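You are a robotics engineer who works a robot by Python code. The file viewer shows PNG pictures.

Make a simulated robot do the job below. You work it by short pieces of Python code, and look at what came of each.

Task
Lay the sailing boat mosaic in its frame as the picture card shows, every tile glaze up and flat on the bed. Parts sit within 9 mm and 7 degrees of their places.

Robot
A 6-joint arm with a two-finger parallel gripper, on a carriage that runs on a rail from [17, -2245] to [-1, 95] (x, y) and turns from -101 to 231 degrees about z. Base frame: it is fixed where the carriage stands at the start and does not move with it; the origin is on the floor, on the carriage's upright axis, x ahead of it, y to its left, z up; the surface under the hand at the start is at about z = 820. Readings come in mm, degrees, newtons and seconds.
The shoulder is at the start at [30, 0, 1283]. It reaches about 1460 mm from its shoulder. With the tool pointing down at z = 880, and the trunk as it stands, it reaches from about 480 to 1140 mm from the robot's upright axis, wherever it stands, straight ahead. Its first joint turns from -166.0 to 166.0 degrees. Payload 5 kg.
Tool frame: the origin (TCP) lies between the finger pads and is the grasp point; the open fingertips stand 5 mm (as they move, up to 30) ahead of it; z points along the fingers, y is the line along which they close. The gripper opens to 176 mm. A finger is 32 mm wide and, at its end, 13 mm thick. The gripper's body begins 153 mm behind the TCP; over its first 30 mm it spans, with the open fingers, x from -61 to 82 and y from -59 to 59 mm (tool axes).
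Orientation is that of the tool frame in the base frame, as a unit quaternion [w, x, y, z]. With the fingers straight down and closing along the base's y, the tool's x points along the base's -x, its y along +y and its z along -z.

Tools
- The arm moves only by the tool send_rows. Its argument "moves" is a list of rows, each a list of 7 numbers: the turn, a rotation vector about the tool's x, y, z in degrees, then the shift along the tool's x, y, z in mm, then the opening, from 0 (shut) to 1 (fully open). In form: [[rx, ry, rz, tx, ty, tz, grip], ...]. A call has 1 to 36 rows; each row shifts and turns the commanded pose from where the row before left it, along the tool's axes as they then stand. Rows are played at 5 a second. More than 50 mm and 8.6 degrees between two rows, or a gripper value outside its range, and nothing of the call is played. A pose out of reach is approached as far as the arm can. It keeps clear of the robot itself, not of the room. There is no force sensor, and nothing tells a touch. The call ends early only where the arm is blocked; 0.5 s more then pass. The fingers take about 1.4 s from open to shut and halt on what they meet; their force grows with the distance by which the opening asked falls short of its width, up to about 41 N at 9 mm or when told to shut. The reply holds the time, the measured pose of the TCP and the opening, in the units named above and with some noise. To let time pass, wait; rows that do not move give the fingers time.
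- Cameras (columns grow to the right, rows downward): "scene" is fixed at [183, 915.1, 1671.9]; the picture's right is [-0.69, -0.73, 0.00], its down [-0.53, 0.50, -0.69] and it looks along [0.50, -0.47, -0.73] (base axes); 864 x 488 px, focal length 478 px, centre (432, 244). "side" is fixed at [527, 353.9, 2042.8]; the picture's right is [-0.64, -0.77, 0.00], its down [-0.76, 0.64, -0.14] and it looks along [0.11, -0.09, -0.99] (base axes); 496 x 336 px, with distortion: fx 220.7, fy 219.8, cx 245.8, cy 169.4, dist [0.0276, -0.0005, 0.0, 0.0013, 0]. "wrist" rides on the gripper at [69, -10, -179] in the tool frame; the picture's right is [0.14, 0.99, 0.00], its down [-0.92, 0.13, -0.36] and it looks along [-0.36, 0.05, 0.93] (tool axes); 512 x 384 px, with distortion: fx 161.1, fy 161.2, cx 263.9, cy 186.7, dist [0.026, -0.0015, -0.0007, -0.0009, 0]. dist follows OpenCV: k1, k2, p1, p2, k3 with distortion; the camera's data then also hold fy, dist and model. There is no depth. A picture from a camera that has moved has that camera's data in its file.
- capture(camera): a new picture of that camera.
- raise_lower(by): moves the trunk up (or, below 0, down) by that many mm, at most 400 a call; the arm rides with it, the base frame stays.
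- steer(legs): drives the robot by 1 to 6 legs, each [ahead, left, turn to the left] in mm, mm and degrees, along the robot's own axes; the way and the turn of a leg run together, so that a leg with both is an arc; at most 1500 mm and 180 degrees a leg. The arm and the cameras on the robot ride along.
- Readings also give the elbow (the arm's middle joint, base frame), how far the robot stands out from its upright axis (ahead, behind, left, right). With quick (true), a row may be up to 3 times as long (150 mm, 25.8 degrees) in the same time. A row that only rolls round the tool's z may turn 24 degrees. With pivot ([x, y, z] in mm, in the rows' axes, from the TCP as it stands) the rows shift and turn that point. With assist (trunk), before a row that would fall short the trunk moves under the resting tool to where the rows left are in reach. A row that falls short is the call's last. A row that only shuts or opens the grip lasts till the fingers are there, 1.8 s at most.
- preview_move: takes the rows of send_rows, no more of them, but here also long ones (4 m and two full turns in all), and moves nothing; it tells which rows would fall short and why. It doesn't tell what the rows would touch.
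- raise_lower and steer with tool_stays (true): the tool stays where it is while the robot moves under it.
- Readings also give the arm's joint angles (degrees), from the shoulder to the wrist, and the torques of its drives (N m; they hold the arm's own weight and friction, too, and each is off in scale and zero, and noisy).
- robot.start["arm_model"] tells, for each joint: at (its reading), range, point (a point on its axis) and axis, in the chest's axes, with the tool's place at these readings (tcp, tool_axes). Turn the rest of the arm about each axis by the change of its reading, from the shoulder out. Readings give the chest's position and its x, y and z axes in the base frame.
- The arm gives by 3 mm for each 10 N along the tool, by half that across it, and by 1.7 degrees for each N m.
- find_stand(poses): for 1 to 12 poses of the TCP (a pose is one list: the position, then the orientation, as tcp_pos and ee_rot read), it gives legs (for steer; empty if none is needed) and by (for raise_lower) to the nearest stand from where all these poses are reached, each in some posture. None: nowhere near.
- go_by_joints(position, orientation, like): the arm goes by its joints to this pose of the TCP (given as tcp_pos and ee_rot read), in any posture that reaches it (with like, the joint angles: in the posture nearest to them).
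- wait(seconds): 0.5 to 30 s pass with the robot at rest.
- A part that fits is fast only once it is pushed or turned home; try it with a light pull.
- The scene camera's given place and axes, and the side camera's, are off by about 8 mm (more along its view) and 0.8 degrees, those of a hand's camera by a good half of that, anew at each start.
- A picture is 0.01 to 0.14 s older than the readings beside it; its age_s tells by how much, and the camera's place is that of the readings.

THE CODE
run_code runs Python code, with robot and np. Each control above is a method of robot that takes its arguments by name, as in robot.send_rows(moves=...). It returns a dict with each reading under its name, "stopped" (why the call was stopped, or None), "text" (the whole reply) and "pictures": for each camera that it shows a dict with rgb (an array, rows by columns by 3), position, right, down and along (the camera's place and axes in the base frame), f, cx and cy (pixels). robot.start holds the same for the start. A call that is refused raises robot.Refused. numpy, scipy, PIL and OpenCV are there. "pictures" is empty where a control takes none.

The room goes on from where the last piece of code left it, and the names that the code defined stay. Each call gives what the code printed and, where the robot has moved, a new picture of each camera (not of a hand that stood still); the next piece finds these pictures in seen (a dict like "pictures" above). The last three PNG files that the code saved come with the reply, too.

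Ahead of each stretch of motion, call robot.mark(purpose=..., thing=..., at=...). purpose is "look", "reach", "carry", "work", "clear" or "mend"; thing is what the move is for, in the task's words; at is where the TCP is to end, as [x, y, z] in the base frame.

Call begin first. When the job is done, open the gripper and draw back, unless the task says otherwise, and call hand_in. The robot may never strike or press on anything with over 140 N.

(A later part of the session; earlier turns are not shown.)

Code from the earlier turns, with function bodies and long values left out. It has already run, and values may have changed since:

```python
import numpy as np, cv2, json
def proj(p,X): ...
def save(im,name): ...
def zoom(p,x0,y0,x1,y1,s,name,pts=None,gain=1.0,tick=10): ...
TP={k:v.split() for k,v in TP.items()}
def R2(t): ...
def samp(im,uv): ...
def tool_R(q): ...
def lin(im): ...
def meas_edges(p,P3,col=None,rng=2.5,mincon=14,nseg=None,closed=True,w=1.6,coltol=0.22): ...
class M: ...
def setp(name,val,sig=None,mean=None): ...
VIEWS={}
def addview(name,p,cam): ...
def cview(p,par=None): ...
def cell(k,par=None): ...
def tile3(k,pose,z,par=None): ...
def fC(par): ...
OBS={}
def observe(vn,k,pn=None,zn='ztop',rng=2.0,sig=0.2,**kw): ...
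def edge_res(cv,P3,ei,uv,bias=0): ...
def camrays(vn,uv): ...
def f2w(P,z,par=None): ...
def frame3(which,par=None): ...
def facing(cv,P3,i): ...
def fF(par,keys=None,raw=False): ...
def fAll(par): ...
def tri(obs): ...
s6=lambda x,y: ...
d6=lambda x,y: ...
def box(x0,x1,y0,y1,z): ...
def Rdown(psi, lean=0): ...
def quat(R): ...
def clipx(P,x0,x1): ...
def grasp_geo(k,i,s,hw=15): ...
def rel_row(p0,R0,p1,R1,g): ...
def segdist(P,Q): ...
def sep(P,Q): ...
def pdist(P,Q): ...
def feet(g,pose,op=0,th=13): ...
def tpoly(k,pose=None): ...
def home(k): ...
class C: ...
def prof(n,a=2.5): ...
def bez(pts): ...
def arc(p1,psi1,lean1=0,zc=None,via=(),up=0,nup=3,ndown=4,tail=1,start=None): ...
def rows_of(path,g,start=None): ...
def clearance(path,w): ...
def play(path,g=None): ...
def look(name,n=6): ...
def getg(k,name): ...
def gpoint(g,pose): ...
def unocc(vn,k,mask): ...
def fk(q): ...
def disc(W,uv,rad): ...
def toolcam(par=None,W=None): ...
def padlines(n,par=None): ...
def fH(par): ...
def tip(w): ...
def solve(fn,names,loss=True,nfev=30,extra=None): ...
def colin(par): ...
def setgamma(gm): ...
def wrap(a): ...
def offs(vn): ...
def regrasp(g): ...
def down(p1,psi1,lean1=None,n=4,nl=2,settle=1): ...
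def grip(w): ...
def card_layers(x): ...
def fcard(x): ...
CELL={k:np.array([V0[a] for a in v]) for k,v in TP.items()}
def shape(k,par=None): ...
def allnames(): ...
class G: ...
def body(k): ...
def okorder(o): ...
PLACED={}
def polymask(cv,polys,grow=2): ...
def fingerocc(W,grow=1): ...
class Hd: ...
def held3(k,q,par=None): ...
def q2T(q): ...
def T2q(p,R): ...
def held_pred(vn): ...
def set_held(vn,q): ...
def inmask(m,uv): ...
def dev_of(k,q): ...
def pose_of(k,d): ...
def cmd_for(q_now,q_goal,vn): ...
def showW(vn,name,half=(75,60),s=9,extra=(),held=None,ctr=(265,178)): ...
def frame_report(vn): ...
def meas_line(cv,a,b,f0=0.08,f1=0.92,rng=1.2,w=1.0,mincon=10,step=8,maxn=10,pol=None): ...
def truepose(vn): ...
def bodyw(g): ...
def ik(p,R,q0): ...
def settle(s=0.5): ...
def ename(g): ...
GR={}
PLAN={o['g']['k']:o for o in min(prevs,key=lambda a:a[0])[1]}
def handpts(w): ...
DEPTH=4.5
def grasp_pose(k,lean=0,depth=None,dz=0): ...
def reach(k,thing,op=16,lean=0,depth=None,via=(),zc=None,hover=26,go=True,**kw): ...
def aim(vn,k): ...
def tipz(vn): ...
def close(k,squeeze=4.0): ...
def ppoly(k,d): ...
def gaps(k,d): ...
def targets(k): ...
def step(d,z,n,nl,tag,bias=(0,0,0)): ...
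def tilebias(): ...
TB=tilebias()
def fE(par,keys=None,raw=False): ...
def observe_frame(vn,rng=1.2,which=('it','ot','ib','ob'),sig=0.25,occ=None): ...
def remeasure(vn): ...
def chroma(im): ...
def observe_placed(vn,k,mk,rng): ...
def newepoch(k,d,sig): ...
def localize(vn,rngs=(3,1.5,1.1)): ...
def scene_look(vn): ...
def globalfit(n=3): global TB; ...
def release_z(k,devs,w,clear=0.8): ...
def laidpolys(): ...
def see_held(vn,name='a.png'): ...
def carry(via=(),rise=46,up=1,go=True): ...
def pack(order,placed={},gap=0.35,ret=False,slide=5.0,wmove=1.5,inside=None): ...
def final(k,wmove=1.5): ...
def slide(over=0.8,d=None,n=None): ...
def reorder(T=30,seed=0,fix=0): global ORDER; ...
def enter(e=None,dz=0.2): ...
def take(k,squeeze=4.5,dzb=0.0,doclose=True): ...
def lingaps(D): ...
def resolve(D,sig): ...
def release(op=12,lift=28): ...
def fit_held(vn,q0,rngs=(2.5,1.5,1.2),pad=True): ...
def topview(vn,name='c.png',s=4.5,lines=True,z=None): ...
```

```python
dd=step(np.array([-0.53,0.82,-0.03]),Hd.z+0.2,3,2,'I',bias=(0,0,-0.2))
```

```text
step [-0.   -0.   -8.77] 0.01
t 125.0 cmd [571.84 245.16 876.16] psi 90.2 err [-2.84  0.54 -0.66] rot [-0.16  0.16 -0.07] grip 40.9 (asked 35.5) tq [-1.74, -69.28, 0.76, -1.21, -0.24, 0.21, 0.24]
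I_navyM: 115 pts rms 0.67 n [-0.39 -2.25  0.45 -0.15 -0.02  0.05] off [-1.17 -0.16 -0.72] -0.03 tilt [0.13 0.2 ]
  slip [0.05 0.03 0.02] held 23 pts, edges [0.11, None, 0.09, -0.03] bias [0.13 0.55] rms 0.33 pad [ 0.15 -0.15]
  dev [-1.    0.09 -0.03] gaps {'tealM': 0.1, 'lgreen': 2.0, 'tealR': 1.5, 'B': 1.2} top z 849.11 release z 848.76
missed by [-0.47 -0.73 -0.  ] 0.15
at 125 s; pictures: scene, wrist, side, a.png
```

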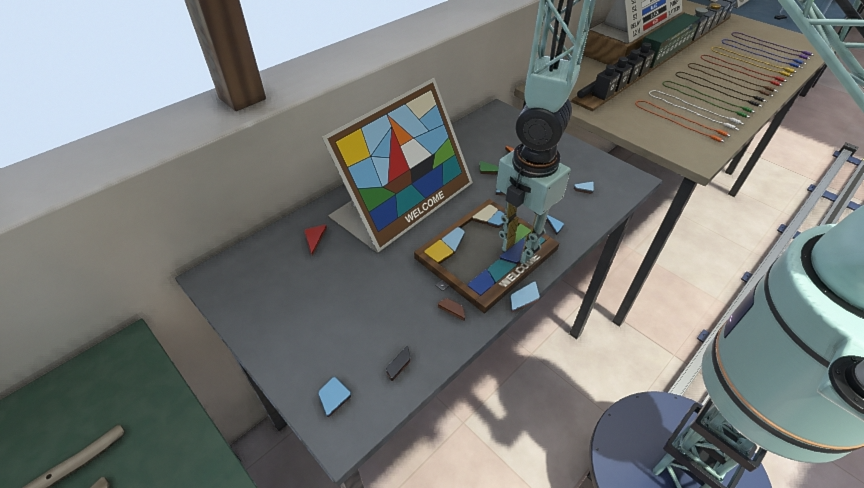

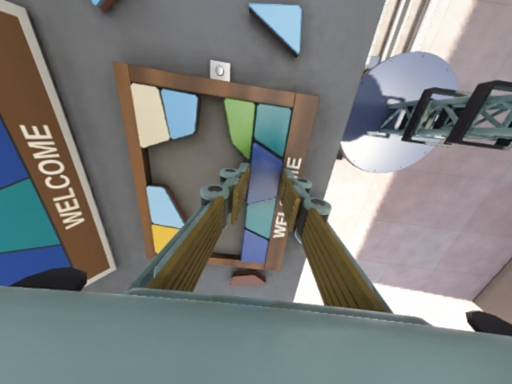

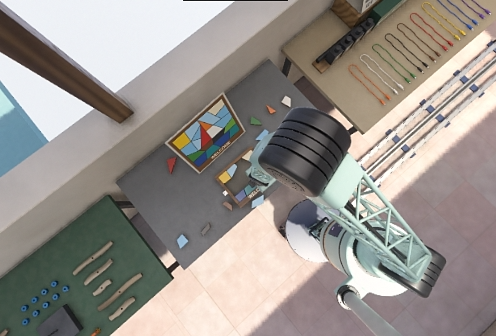

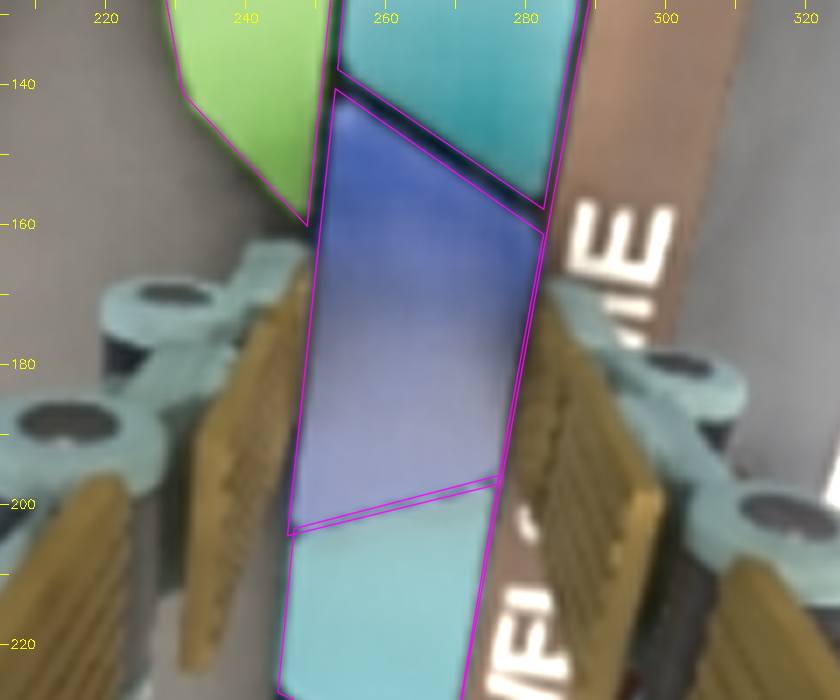

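```python
dd=slide(0.5,d=[-0.7,-1.1,0])
release()
print({k:v.round(1).tolist() for k,v in PLACED.items()})
g=PLAN['black']['g']; PLAN['black']['psi']=97; PLAN['black']['psi2']=90
reach('black','black hull tile')
```

```text
step [-1.67 -0.44 -0.  ] 0.06
t 125.7 cmd [570.17 244.72 876.16] psi 90.3 err [-1.07 -0.42 -0.06] rot [-0.08  0.08 -0.05] grip 40.9 (asked 35.5) tq [-0.16, -67.23, 0.02, -0.55, -0.17, 0.43, 0.15]
J_navyM: 119 pts rms 0.64 n [-0.4  -1.01 -0.4  -0.13 -0.02 -0.03] off [-0.43 -1.16 -0.23] -0.11 tilt [0.18 0.1 ]
  slip [0.05 0.13 0.09] held 23 pts, edges [0.1, None, 0.13, 0.01] bias [0.  0.6] rms 0.38 pad [ 0.09 -0.25]
  dev [ 0.31 -0.81  0.01] gaps {'tealM': 1.0, 'lgreen': 2.8, 'tealR': 0.0, 'B': 0.3} top z 849.6 release z 848.76
missed by [0.89 0.78 0.01] 0.49
t 128.0 cmd [570.17 244.72 904.16] psi 90.3 err [-3.27 -0.22 -1.06] rot [-0.16 -0.   -0.21] grip 53.3 (asked 52.9) tq [-0.32, -66.97, 0.4, -2.45, -0.31, 0.18, 0.19]
R_navyM: 130 pts rms 0.66 n [ 0.57 -0.52 -0.51 -0.12 -0.06 -0.02] off [-1.64 -0.65 -0.93] -0.16 tilt [0.11 0.09]
  laid tiles changed {'navyL': [-0.3, 0.1, -0.1]}
navyM lies at [ 0.31 -0.51  0.02] {'tealM': 1.1, 'lgreen': 2.5, 'tealR': 0.2, 'B': 0.6}
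{'tealM': [0.1, -1.0, 0.3], 'lgreen': [0.9, 1.0, -0.1], 'yellow': [-0.8, 1.0, 0.2], 'navyL': [-1.5, -0.4, -0.1], 'cream': [0.1, 0.9, 0.2], 'skyR': [-0.9, 0.3, -0.7], 'tealR': [0.1, 0.5, 0.5], 'skyTL': [-0.5, 0.5, 0.5], 'navyM': [0.3, -0.5, 0.0]}
{'card': 212, 'wall': 472, 'table2': 598, 'j7': (-74, -52), 'rows': 13} at the grasp {'card': 253, 'wall': 473, 'table2': 942, 'j7': (-52, -52), 'rows': 1}
t 130.8 cmd [555.91 629.64 882.16] psi 98.1 err [-1.01  2.36  0.04] rot [ 0.01 -0.16  0.49] grip 41.0 (asked 41.0) tq [-0.65, -82.06, 0.97, -7.94, -0.38, 0.41, 0.4]
A_black: 21 pts rms 0.87 n [ 0.85 -0.41 -0.13  0.07  0.1  -0.01] off [ 0.69  2.88 -0.03] 0.40 tilt [ 0.07 -0.06]
tile moved by [ 0.05 -0.04 -0.08] res [-0.1 -0.2 -0.3 -0.6] off (array([ 0.69,  2.88, -0.03]), np.float64(0.39839256310676774))
at 131 s; pictures: scene, wrist, side, b.png, a.png
```

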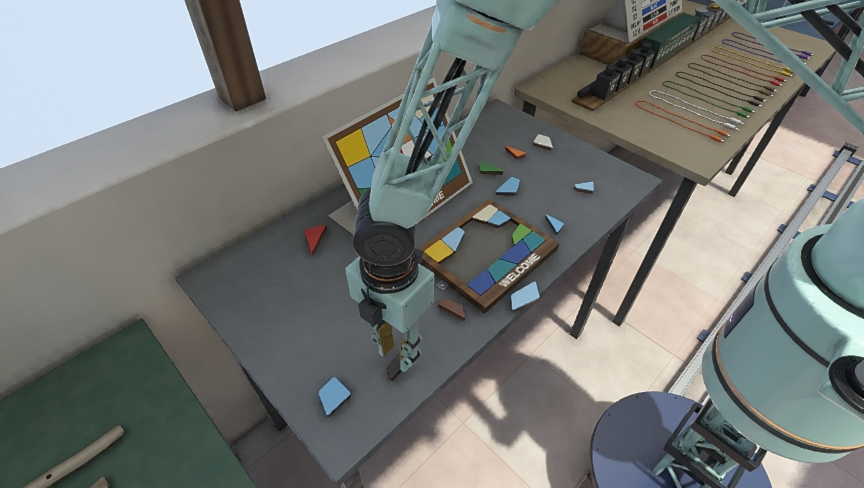

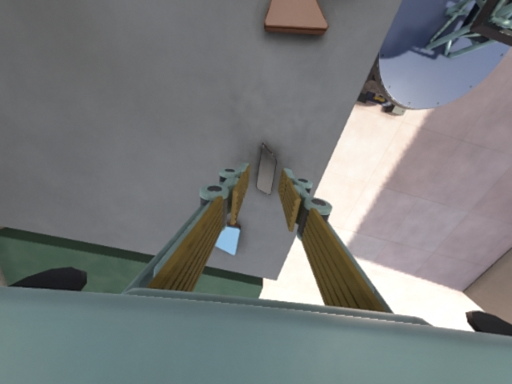

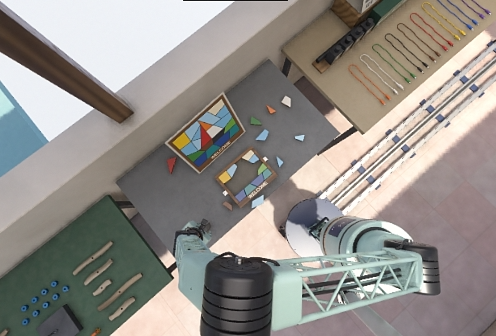

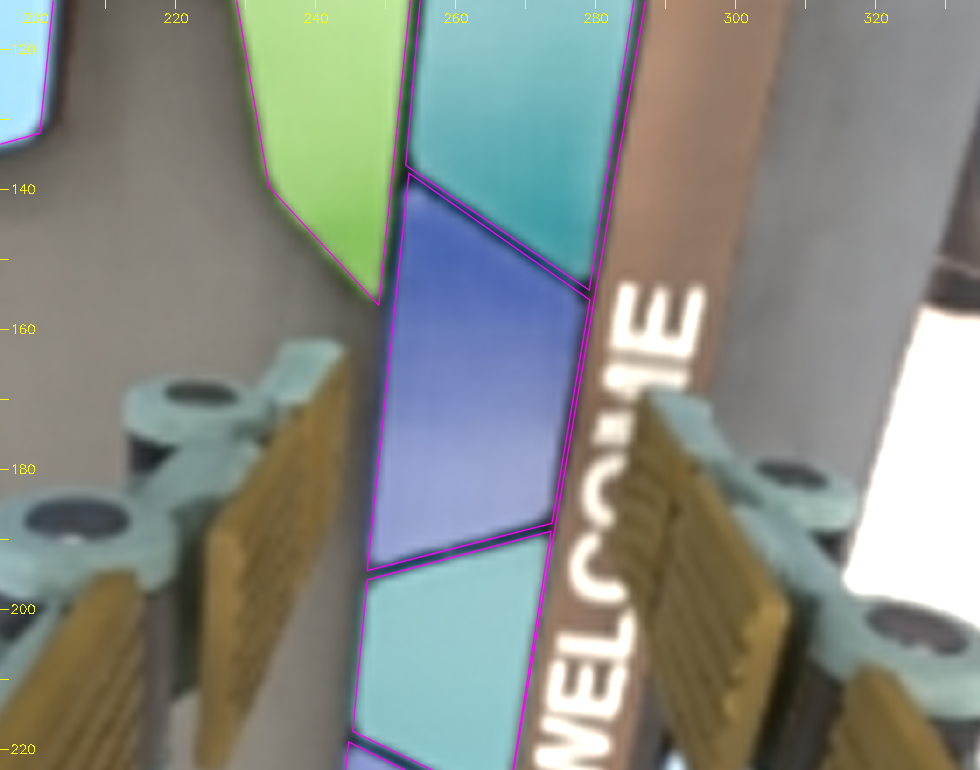

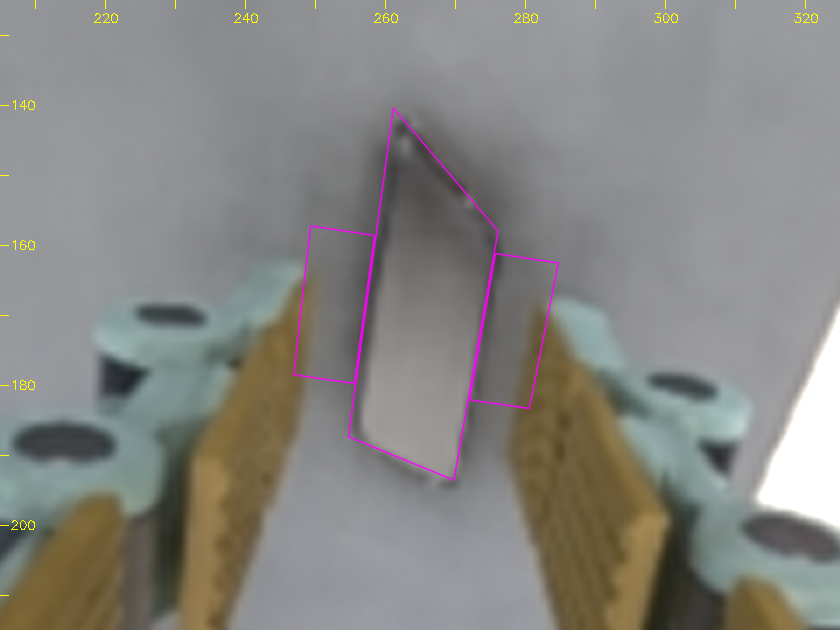

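```python
def meas_ridge(p,P3,rng=2.5,**kw):
    im=p['img']; uv=proj(p,P3); n=len(P3); out=[]; cen=uv.mean(0); ts=np.arange(-rng-1.6,rng+1.61,0.2)
    for i in range(n):
        a,b=P3[i],P3[(i+1)%n]; L=np.linalg.norm(uv[(i+1)%n]-uv[i])
        if L<9: continue
        f0,f1=3.2/L,1-3.2/L; m=int(np.clip((f1-f0)*L/3.5,1,7))
        for s in range(m):
            fs=f0+(f1-f0)*(s+(np.arange(8)+.5)/8)/m
            q=proj(p,a+fs[:,None]*(b-a)); d=q[-1]-q[0]; d/=np.linalg.norm(d); nn=np.array([d[1],-d[0]])
            if nn@(q.mean(0)-cen)<0: nn=-nn
            if q.min()<4: continue
            pr=np.log(samp(im,q[:,None,:]+ts[None,:,None]*nn).mean((0,2))+5); k=7
            dp=(pr[:-2*k]+pr[2*k:])/2-pr[k:-k]; ok=np.minimum(pr[:-2*k],pr[2*k:])>pr[k:-k]; j=np.argmax(dp*ok)
            if dp[j]<0.06 or not ok[j] or j in(0,len(dp)-1): continue
            t=ts[j+k]+0.2*0.5*(dp[j-1]-dp[j+1])/(dp[j-1]-2*dp[j]+dp[j+1]-1e-9)
            out.append((i,q.mean(0)+t*nn,min(dp[j]*200,60)))
    return out
_me=meas_edges
def meas_edges(p,P3,**kw):
    e=np.linalg.norm(np.roll(P3,-1,0)-P3,axis=1)
    if len(P3)==4 and np.allclose(e,np.linalg.norm(np.roll(shape('black'),-1,0)-shape('black'),axis=1),atol=0.3) and p['f']<170: return meas_ridge(p,P3,rng=kw.get('rng',2))
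    return _me(p,P3,**kw)
for a in [a for a in OBS if a[1]=='black' and VIEWS[a[0]]['cam']=='wrist']: del OBS[a]
for vn in('A_navyL','B_navyL','A_black'):
    print(vn,observe(vn,'black',rng=2.5)); cv=cview(VIEWS[vn]); P=tile3('black',M.par['t_black'],M.par['ztop'][0])
    r=fE(M.par,[(vn,'black')],raw=True)[0]; ei=OBS[vn,'black'][2]; print([round(float(facing(cv,P,i)),2) for i in range(4)],[r[ei==i].round(1).tolist() for i in range(4)])
TB['black']=0.0
aim('A_black','black')
cv=cview(VIEWS['A_black']); zoom(VIEWS['A_black'],235,132,295,202,12,'a.png',[proj(cv,tile3('black',M.par['t_black'],M.par['ztop'][0]))]+list(OBS['A_black','black'][3]),gain=1.4)
```

```text
A_navyL 23
[-0.2, -0.18, -0.11, 0.07] [[0.0, -0.2, 0.8, 1.1], [1.2, 1.1, 1.0, 1.0, 1.0, 1.0, 1.1], [-0.0, -0.1, -0.1, -0.0, -0.3], [-0.6, -0.6, -0.6, -0.7, -0.6, -0.5, -0.9]]
B_navyL 25
[-0.22, -0.21, -0.13, 0.09] [[-0.2, -0.0, 0.3, 0.9, 1.4], [1.1, 0.9, 0.7, 0.9, 1.1, 1.1, 0.9], [-0.0, -0.1, -0.1, -0.0, -0.2, -0.2], [-0.4, -0.7, 0.6, -0.8, -0.6, -0.5, -0.6]]
A_black 19
[-0.39, -0.1, 0.08, -0.01] [[0.8, 1.2], [0.6, 0.7, 0.8, 0.8, 0.5, 0.4, 0.5], [-0.7, -0.9, -0.7], [-1.1, -1.2, -0.9, -0.6, -0.5, -0.6, -0.6]]
A_black: 36 pts rms 1.41 n [ 0.6  -1.44  0.63  0.06  0.07  0.06] off [ 1.22  2.38 -1.09] 0.32 tilt [ 0.09 -0.06]
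tile moved by [-1.02  0.76  0.13] res [ 0.1  0.5 -0.1  0.1  0.2  0.1 -0.1 -0.2 -0.2 -0.3 -0.6 -0.3 -0.5 -0.5 -0.3  0.   0.2  0.1 -0. ] off (array([ 0.77,  2.47, -0.56]), np.float64(0.3832261679623912))
at 131 s; pictures: a.png
```

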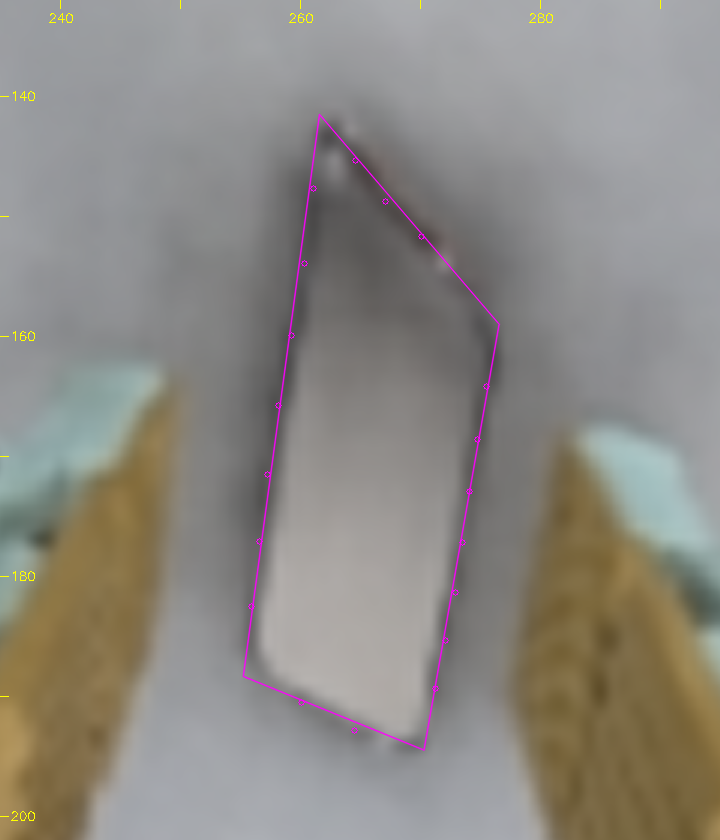

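```python
take('black')
C.offF=np.array([-0.8,-0.6,-0.7])
carry()
```

```text
t 131.9 cmd [554.17 627.88 856.72] psi 97.8 err [-1.77 -0.68 -2.42] rot [ 0.09 -0.08  0.25] grip 41.0 (asked 41.0) tq [0.32, -82.35, -0.37, -7.34, -0.42, 0.23, 0.37]
B_black: 35 pts rms 0.85 n [-0.2  -1.01  0.67 -0.06 -0.11  0.07] off [-0.72 -0.95 -1.5 ] 0.19 tilt [ 0.29 -0.08]
at the grasp: error (tool axes) [3.34 2.01 0.92] yaw -0.19 depth 5.44
t 132.7 cmd [554.17 627.88 856.72] psi 97.8 err [-1.77 -0.68 -2.32] rot [ 0.09 -0.08  0.25] grip 25.4 (asked 19.5) tq [-1.39, -81.79, 0.09, -7.44, -0.42, 0.2, 0.33]
width model 25.0 read 25.4
shifted by [-1.78 -0.17 -0.12] held 12 pts, edges [-0.04, 0.23, -0.09, 0.04] bias [0.1  0.35] rms 0.25 pad [ 0.03 -0.07] depth 5.45
entry clearances {'black': 2.8, 'skypar': 2.8, 'dgreen': 2.8, 'brown': 2.8, 'skypent': 2.2, 'white': 2.8, 'skyL': 2.7, 'orange': 1.7, 'red': 2.8, 'skytri': 2.8, 'skyslim': 2.2}
final [-0.31 -1.15 -0.  ] {'tealM': 3.6, 'lgreen': 0.4, 'navyM': 0.4} entry [-1.45  1.3   0.  ] {'tealM': 4.0, 'lgreen': 2.8, 'navyM': 2.8} pushes {'skyR': [0.0, 0.6, 0.0]}
release z 850.5318692918102
{'card': 183, 'wall': 435, 'table2': 588, 'j7': (-75, -52), 'rows': 14}
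t 135.7 cmd [606.54 248.83 885.42] psi 90.2 err [-4.34  0.37 -1.32] rot [0.24 0.08 0.16] grip 25.4 (asked 19.5) tq [-0.33, -68.73, -0.44, -2.89, 0.25, 0.22, -0.03]
H_black: 103 pts rms 0.66 n [-0.22 -0.31  0.72 -0.18 -0.1  -0.08] off [-4.   -0.66 -1.43] 0.20 tilt [0.3  0.17]
  slip [-0.01 -1.78 -0.34] held 10 pts, edges [0.68, -0.29, 0.15, -0.21] bias [0.49 0.35] rms 0.38 pad [0.06 0.27]
  dev [ 0.36 -1.91 -0.17] gaps {'tealM': 3.9, 'lgreen': -0.7, 'navyM': -0.5} top z 860.17 release z 850.53
at 136 s; pictures: scene, wrist, side, a.png
```

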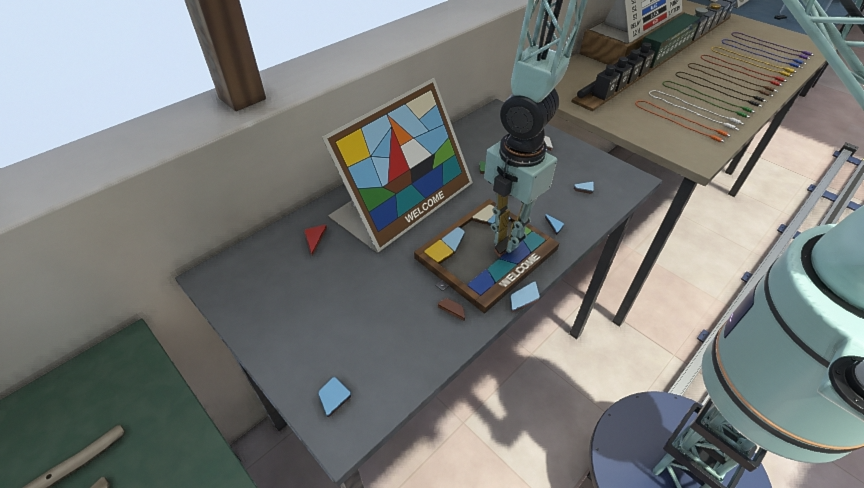

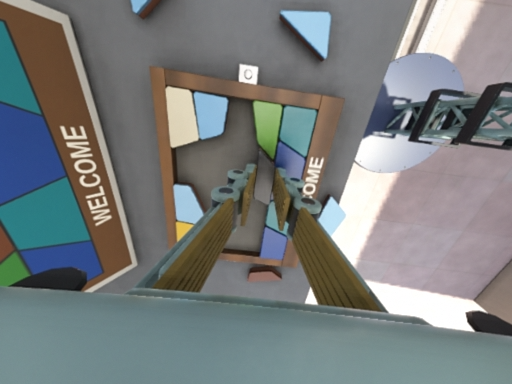

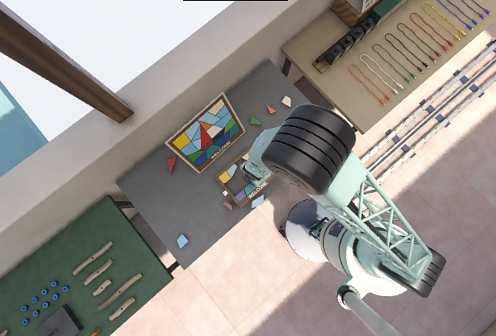

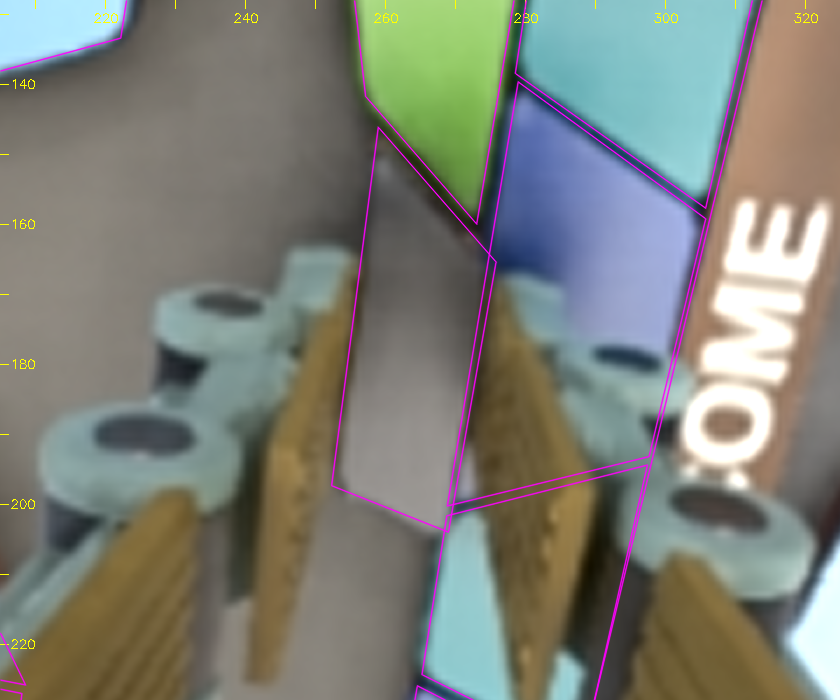

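```python
qg=fit_held('G_black',np.r_[M.par['t_black'],M.par['ztop'][0],0,0]); set_held('G_black',qg); q=held_pred('H_black')
a=zoom(VIEWS['G_black'],240,135,290,215,11,None,None,gain=1.7); b=zoom(VIEWS['G_black'],240,135,290,215,11,None,[proj(cview(VIEWS['G_black']),held3('black',qg))],gain=1.7)
c=zoom(VIEWS['H_black'],240,135,290,215,11,None,[proj(cview(VIEWS['H_black']),held3('black',q))],gain=1.7)
save(np.hstack([a,b,c]),'a.png'); Hd.q=q; print(dev_of('black',q),gaps('black',dev_of('black',q)))
```

```text
[-1.42 -1.89  0.01] {'tealM': 2.3, 'lgreen': 0.7, 'navyM': -0.4}
at 136 s; pictures: a.png
```

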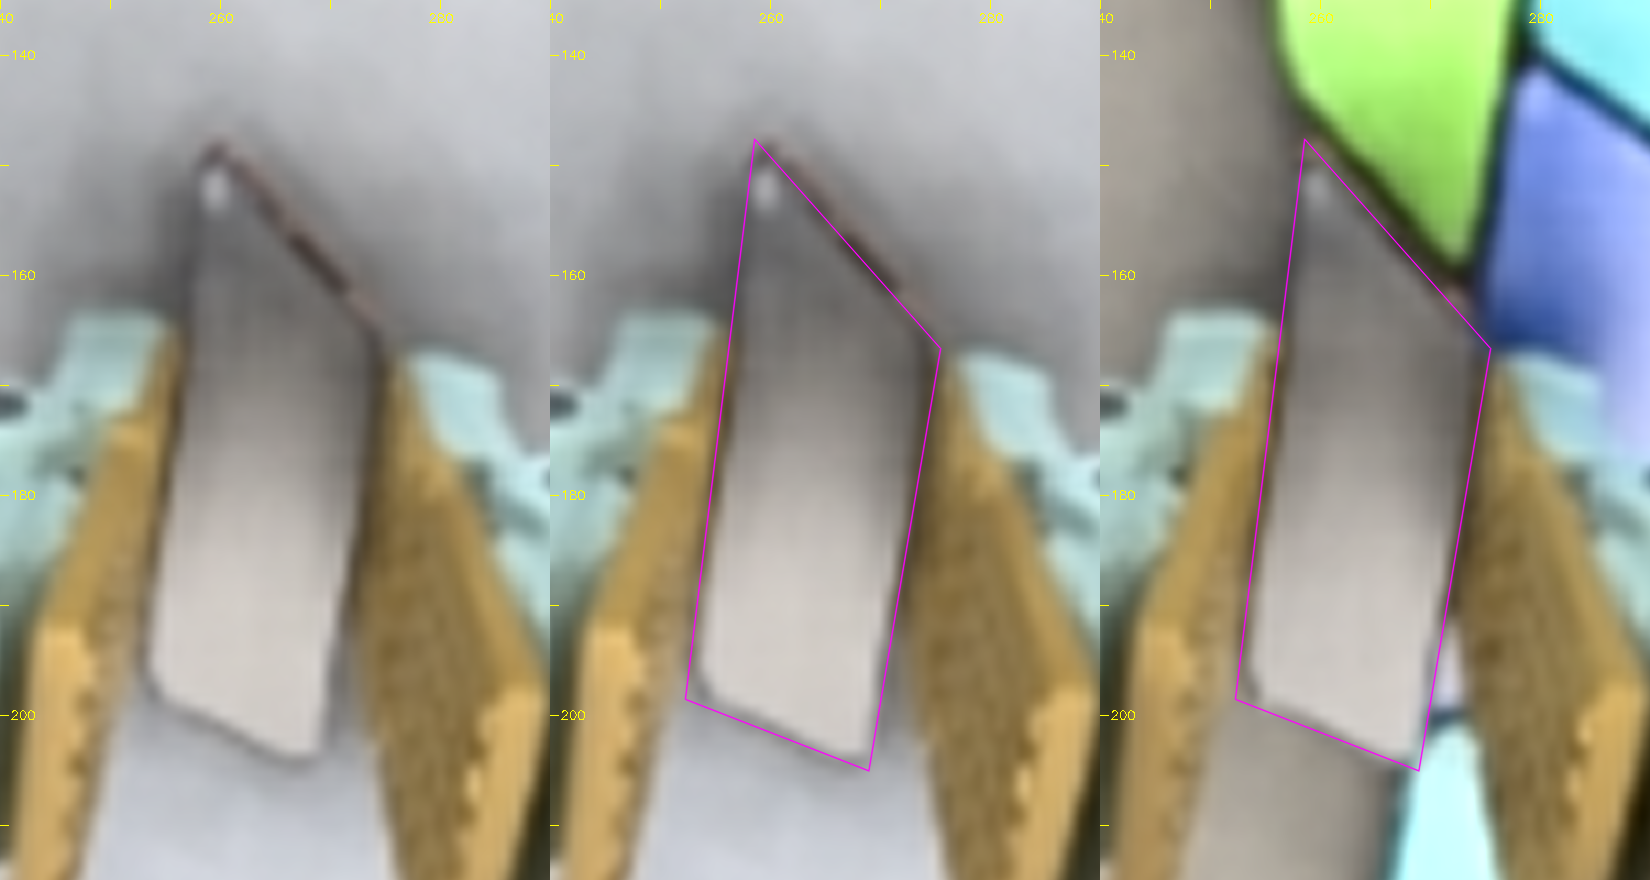

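```python
import inspect
_fit_held=fit_held
FREEZE={'black'}
def fit_held(vn,q0,**kw):
    if Hd.k in FREEZE and not vn.startswith('G_'):
        Hd.info='frozen'; return np.array(q0,float)
    return _fit_held(vn,q0,**kw)
print(Hd.k,Hd.vn,dev_of('black',Hd.q),Hd.e,Hd.d,offs(Hd.vn))
for e in ([-1.45,1.3,0],[-2.5,2,0],[-2,2,0]): print(e,gaps('black',np.array(e)))
enter([-2.2,1.9,0])
```

```text
black H_black [-1.42 -1.89  0.01] [-1.45  1.3   0.  ] [-0.31 -1.15 -0.  ] (array([-4.  , -0.66, -1.43]), np.float64(0.20334825046876404), array([ 0.3 ,  0.17, -0.  ]))
[-1.45, 1.3, 0] {'tealM': 4.0, 'lgreen': 2.8, 'navyM': 2.8}
[-2.5, 2, 0] {'tealM': 4.0, 'lgreen': 4.1, 'navyM': 3.5}
[-2, 2, 0] {'tealM': 4.3, 'lgreen': 3.7, 'navyM': 3.5}
step [ 1.51  1.16 -9.86] -0.01
t 136.6 cmd [608.04 249.99 875.57] psi 90.1 err [-3.44 -0.09 -0.87] rot [0.16 0.   0.18] grip 25.4 (asked 19.5) tq [-1.36, -69.26, 1.53, -2.24, -0.32, 0.38, 0.17]
I_black: 100 pts rms 0.67 n [ 0.05 -0.58 -0.2  -0.11 -0.11 -0.04] off [-2.55 -1.02 -0.94] 0.20 tilt [ 0.38 -0.03]
  slip [0. 0. 0.] frozen
  dev [-2.19  1.05 -0.  ] gaps {'tealM': 3.3, 'lgreen': 3.2, 'navyM': 2.6} top z 850.8 release z 850.53
missed by [ 0.01 -0.85 -0.  ] 0.07
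at 137 s; pictures: scene, wrist, side, a.png
```

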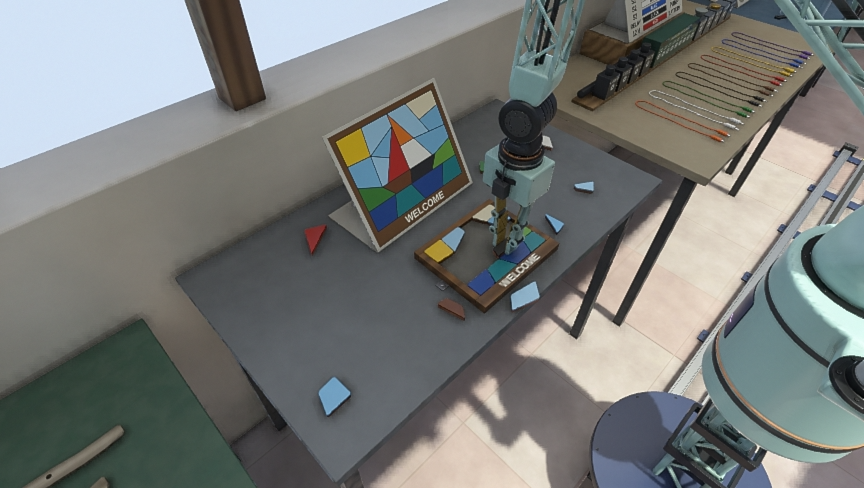

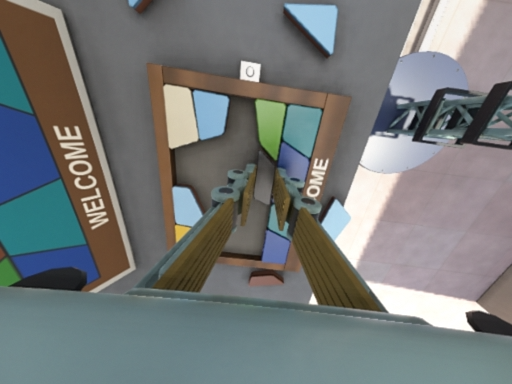

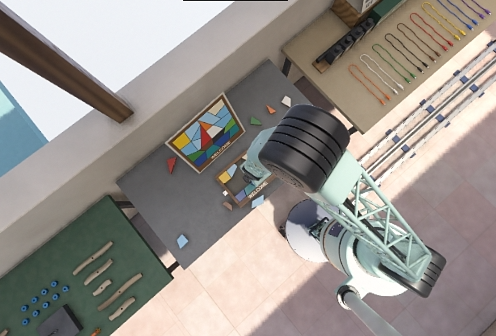

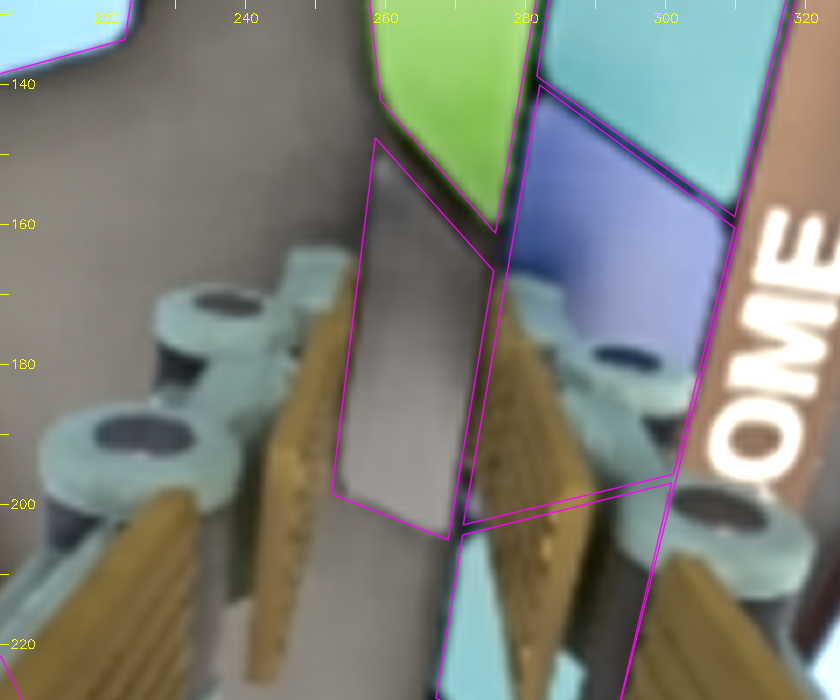

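```python
slide(over=0.9)
```

```text
entry clearances {'skypar': 2.8, 'dgreen': 2.8, 'brown': 2.8, 'skypent': 2.1, 'white': 2.8, 'skyL': 2.7, 'orange': 1.7, 'red': 2.8, 'skytri': 2.8, 'skyslim': 2.2}
final [-0.33 -1.15 -0.  ] {'tealM': 3.6, 'lgreen': 0.4, 'navyM': 0.4} pushes {'skyR': [0.0, 0.3, 0.0]}
step [-2.88 -2.45  0.  ] 0.0
t 137.2 cmd [605.17 247.53 875.57] psi 90.2 err [-1.77  1.17 -0.07] rot [0.24 0.08 0.17] grip 25.4 (asked 19.5) tq [1.1, -67.4, -0.25, -1.31, -0.08, 0.53, 0.11]
J_black: 101 pts rms 0.67 n [ 0.2  -0.85  0.37 -0.17 -0.16 -0.03] off [-0.09 -0.39 -0.83] 0.17 tilt [0.31 0.14]
  slip [0. 0. 0.] frozen
  dev [-0.37  0.63 -0.02] gaps {'tealM': 4.3, 'lgreen': 1.5, 'navyM': 2.1} top z 850.91 release z 850.53
missed by [-0.61  2.48 -0.02] 0.11
at 137 s; pictures: scene, wrist, side, a.png
```

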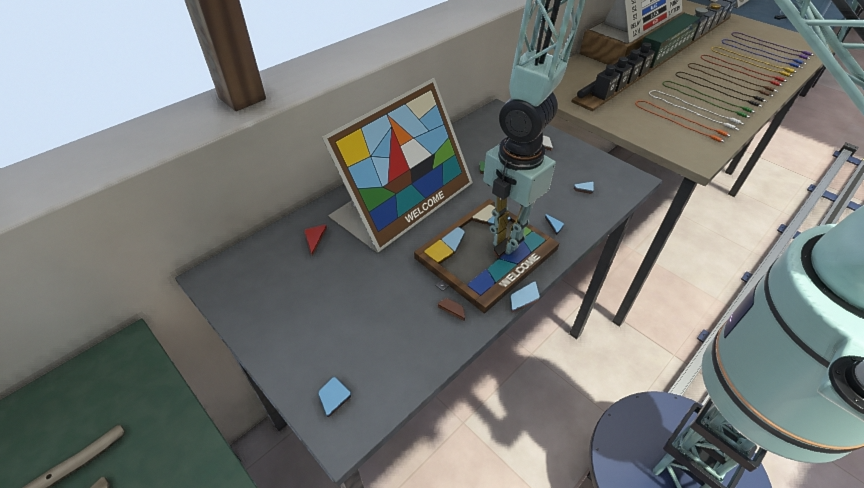

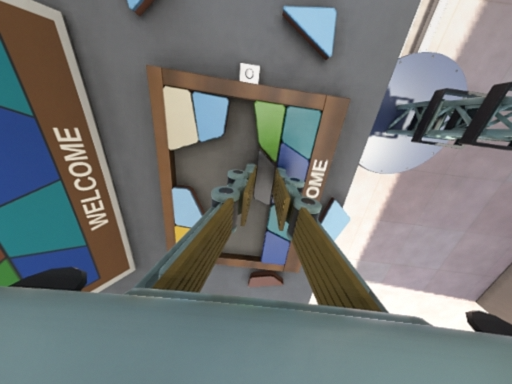

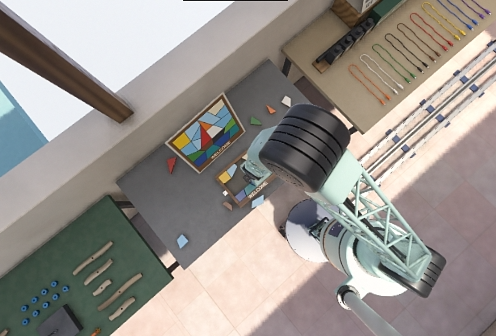

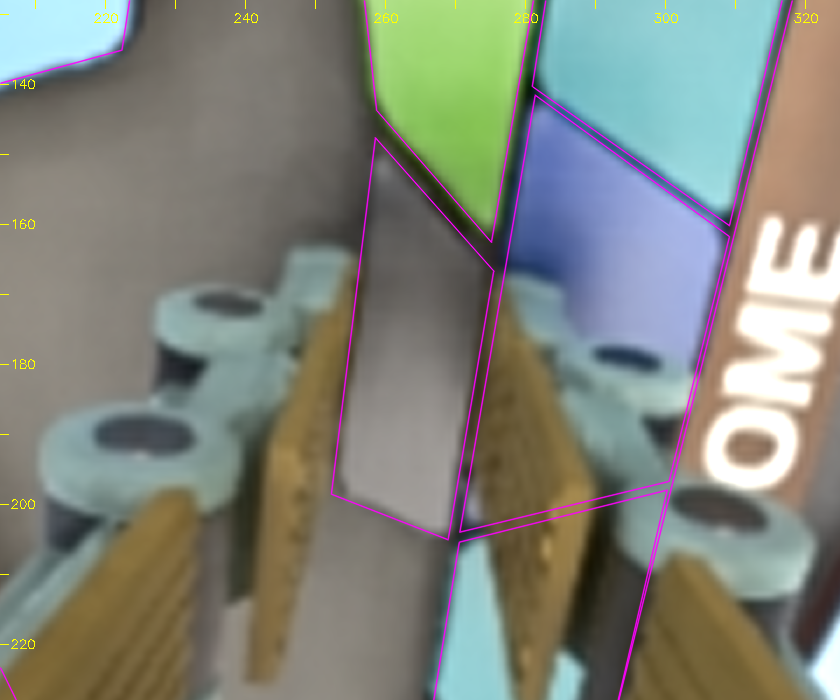

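```python
slide(over=0.8,d=[-0.33,-1.15,0])
```

```text
step [-2.58 -0.08  0.  ] 0.03
t 137.9 cmd [602.59 247.46 875.57] psi 90.2 err [-0.19 -0.26 -0.27] rot [0.16 0.   0.14] grip 25.4 (asked 19.5) tq [-1.03, -69.31, 0.87, -1.42, -0.2, 0.51, 0.28]
J_black: 102 pts rms 0.67 n [ 1.46 -1.9  -1.01 -0.24 -0.13  0.03] off [ 0.6  -1.34 -0.86] 0.16 tilt [ 0.4  -0.04]
  slip [0. 0. 0.] frozen
  dev [ 0.65 -1.28 -0.01] gaps {'tealM': 4.4, 'lgreen': -0.5, 'navyM': 0.2} top z 850.89 release z 850.53
missed by [ 0.96  0.67 -0.01] -0.02
at 138 s; pictures: scene, wrist, side, a.png
```

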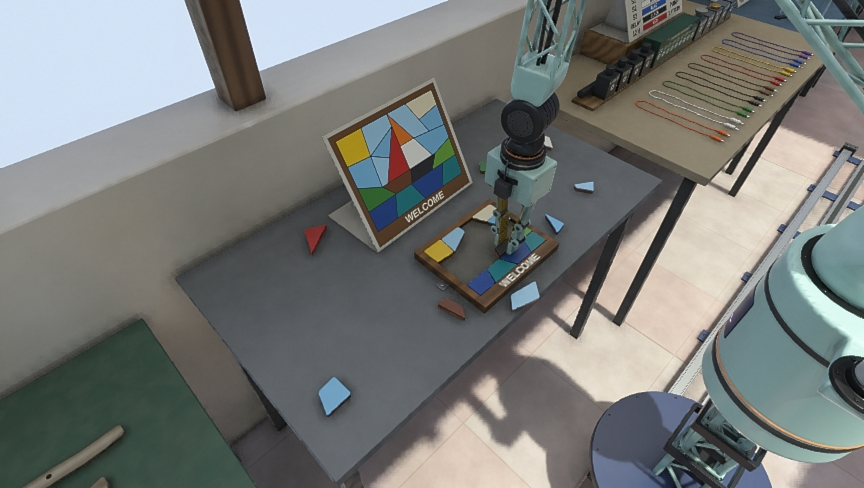

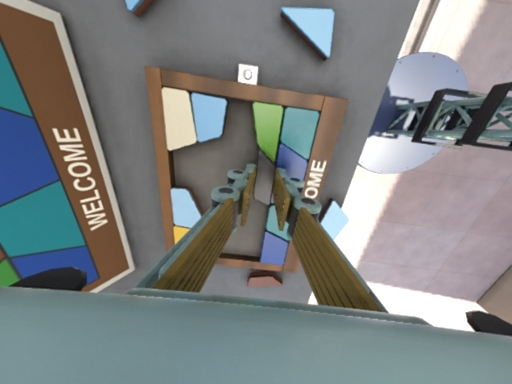

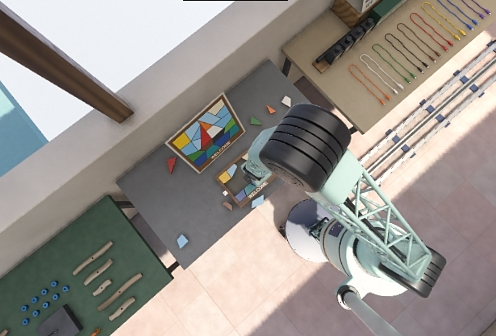

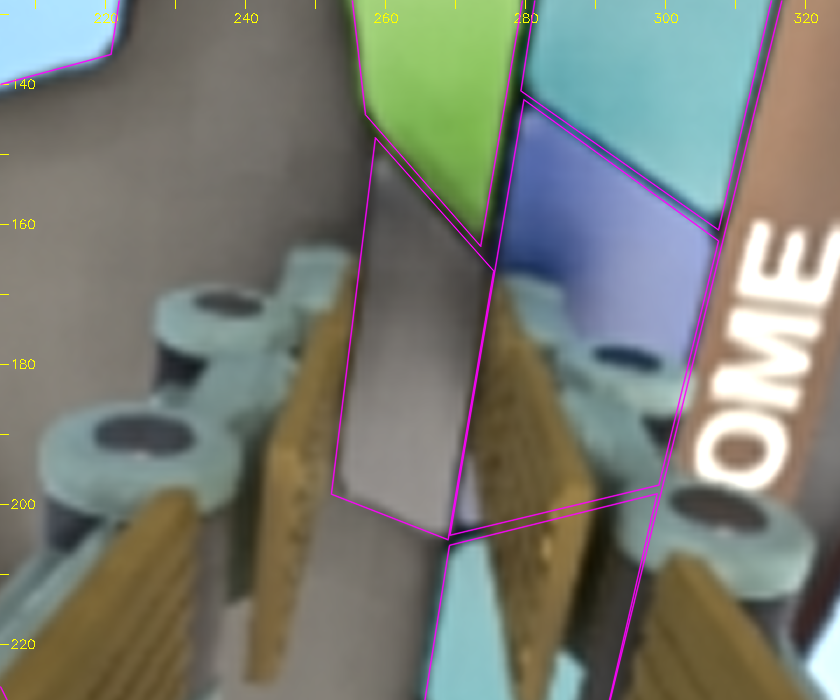

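```python
release(); topview('R_black','c.png')
```

```text
t 139.7 cmd [602.59 247.46 903.57] psi 90.2 err [-1.29  2.24  0.13] rot [0.24 0.08 0.14] grip 37.1 (asked 37.4) tq [0.24, -67.3, -0.46, -5.08, -0.18, 0.32, 0.45]
R_black: 120 pts rms 0.63 n [ 0.98 -0.1   0.39 -0.13 -0.14 -0.15] off [-1.12  0.67 -1.1 ] 0.17 tilt [ 0.31 -0.02]
  laid tiles changed {'black': [-0.5, 1.2, -0.2]}
black lies at [ 0.15 -0.06 -0.19] {'tealM': 4.5, 'lgreen': 1.1, 'navyM': 1.3}
at 140 s; pictures: scene, wrist, side, b.png, c.png
```

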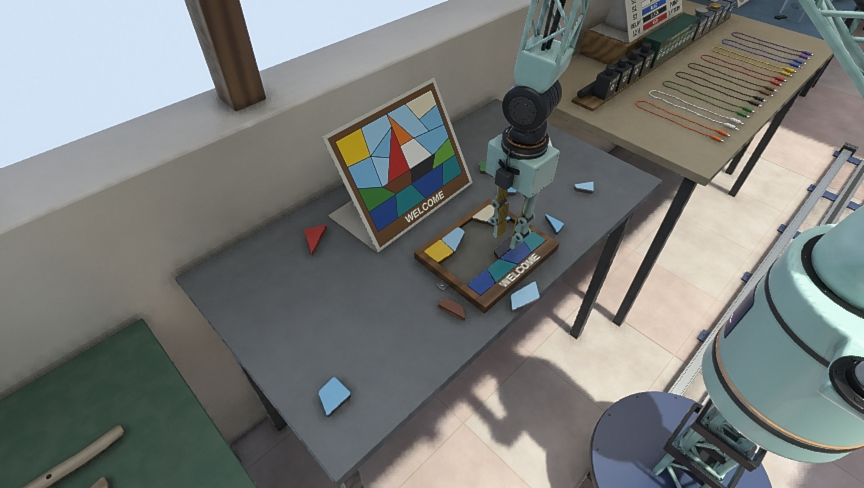

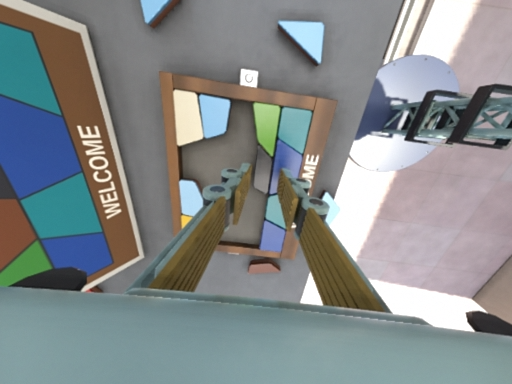

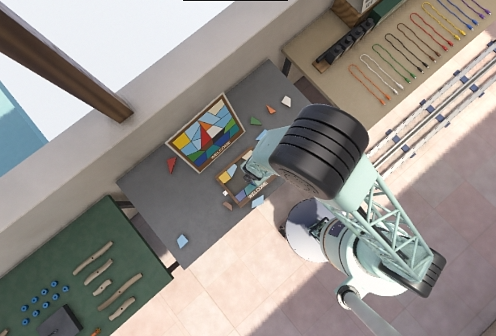

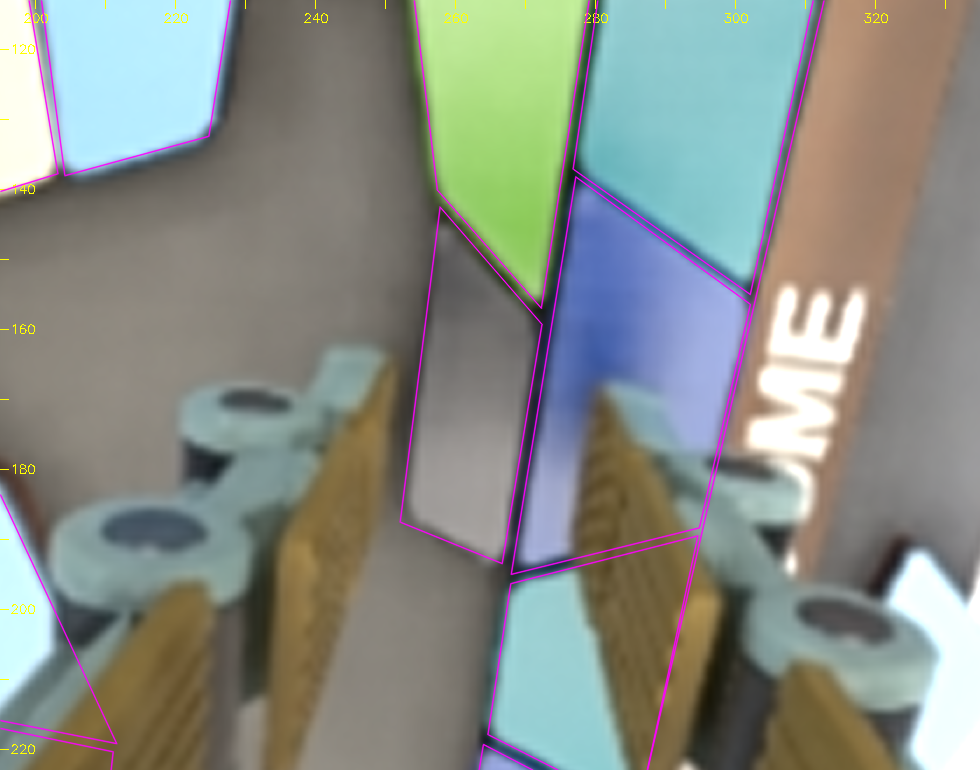

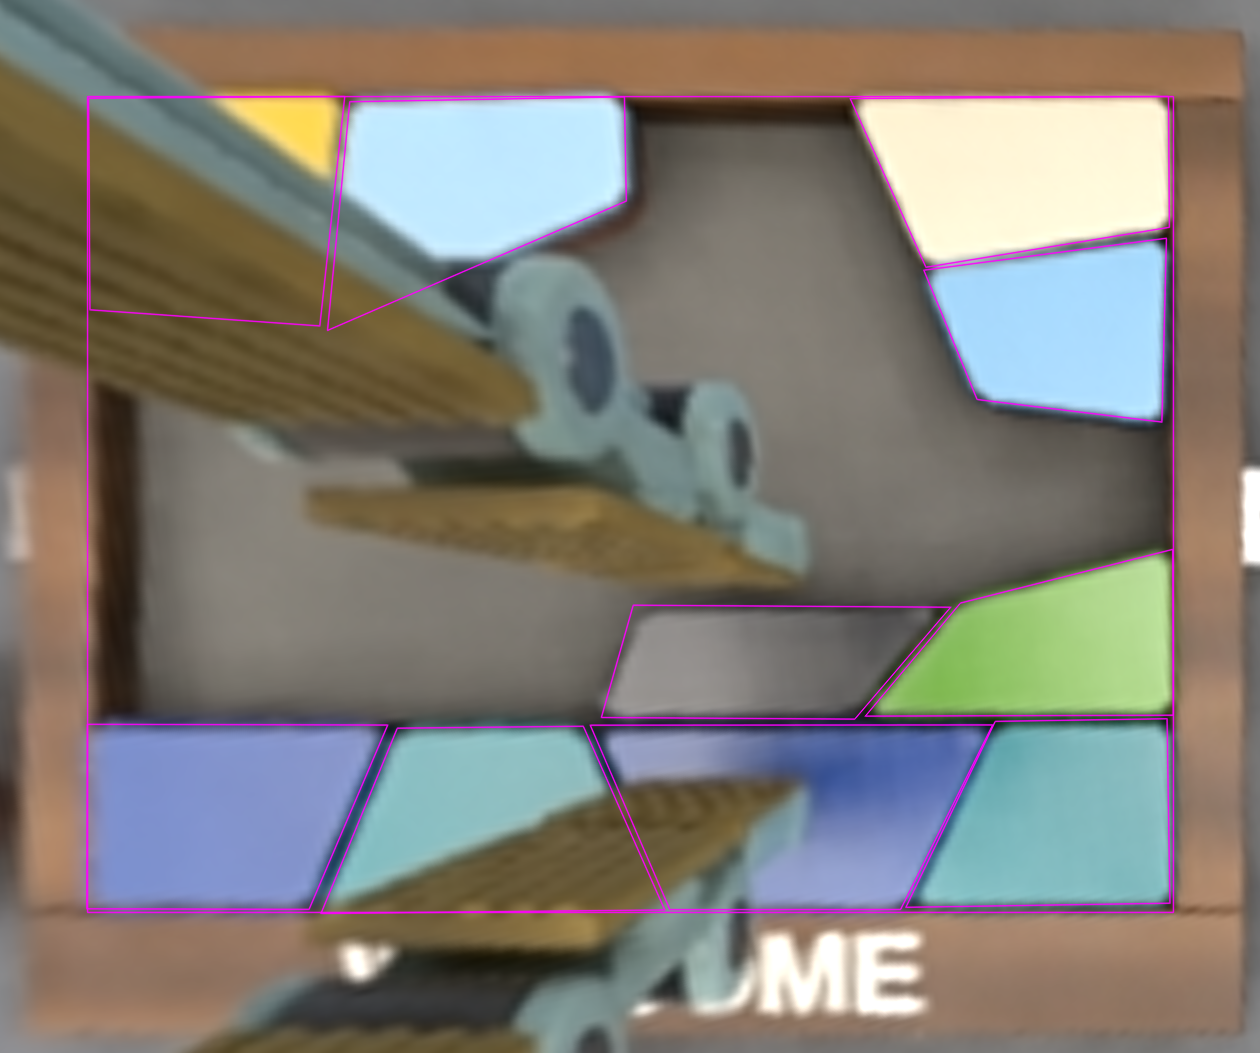

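```python
NEW=reorder(T=20)
print({k:PLACED[k].round(1).tolist() for k in PLACED})
k='skypar'; print(PLAN[k]); print(M.par['t_'+k]); print(TP[k],CELL[k])
for g in GR[k]: print(ename(g), {a:(np.round(b,1) if not isinstance(b,(str,bool,type(None))) else b) for a,b in g.items()})
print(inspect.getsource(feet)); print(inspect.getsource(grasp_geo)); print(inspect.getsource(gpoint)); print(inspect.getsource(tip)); print(DEPTH)
```

```text
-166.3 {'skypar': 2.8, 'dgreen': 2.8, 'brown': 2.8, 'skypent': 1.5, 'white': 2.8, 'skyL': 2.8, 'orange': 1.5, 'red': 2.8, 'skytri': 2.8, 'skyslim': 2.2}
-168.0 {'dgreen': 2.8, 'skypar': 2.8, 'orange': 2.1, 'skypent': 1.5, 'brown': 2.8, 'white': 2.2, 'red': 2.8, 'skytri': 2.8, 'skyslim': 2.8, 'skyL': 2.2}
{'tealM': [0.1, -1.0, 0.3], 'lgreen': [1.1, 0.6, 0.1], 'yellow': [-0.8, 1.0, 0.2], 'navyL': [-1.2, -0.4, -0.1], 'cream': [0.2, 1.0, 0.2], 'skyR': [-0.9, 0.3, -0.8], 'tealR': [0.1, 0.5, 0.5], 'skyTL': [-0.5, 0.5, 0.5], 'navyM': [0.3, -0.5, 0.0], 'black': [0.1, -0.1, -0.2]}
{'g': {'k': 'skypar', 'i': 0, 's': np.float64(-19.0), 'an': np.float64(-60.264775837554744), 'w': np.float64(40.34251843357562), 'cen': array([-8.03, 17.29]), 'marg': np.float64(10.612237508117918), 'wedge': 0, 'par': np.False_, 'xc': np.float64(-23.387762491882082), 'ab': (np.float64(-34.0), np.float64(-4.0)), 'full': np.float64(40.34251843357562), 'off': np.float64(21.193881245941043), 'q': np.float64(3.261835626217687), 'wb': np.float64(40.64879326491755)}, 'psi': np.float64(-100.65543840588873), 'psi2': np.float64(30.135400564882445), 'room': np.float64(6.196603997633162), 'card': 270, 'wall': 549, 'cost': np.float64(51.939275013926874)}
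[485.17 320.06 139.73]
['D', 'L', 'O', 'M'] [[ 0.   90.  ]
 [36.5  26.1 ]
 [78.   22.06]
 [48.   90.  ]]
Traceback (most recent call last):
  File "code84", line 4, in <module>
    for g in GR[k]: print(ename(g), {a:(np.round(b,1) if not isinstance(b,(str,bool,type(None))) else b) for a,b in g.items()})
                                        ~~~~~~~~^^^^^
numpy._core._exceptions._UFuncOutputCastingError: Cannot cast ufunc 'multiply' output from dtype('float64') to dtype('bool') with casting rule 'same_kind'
at 140 s; pictures: none, as the robot has not moved
```

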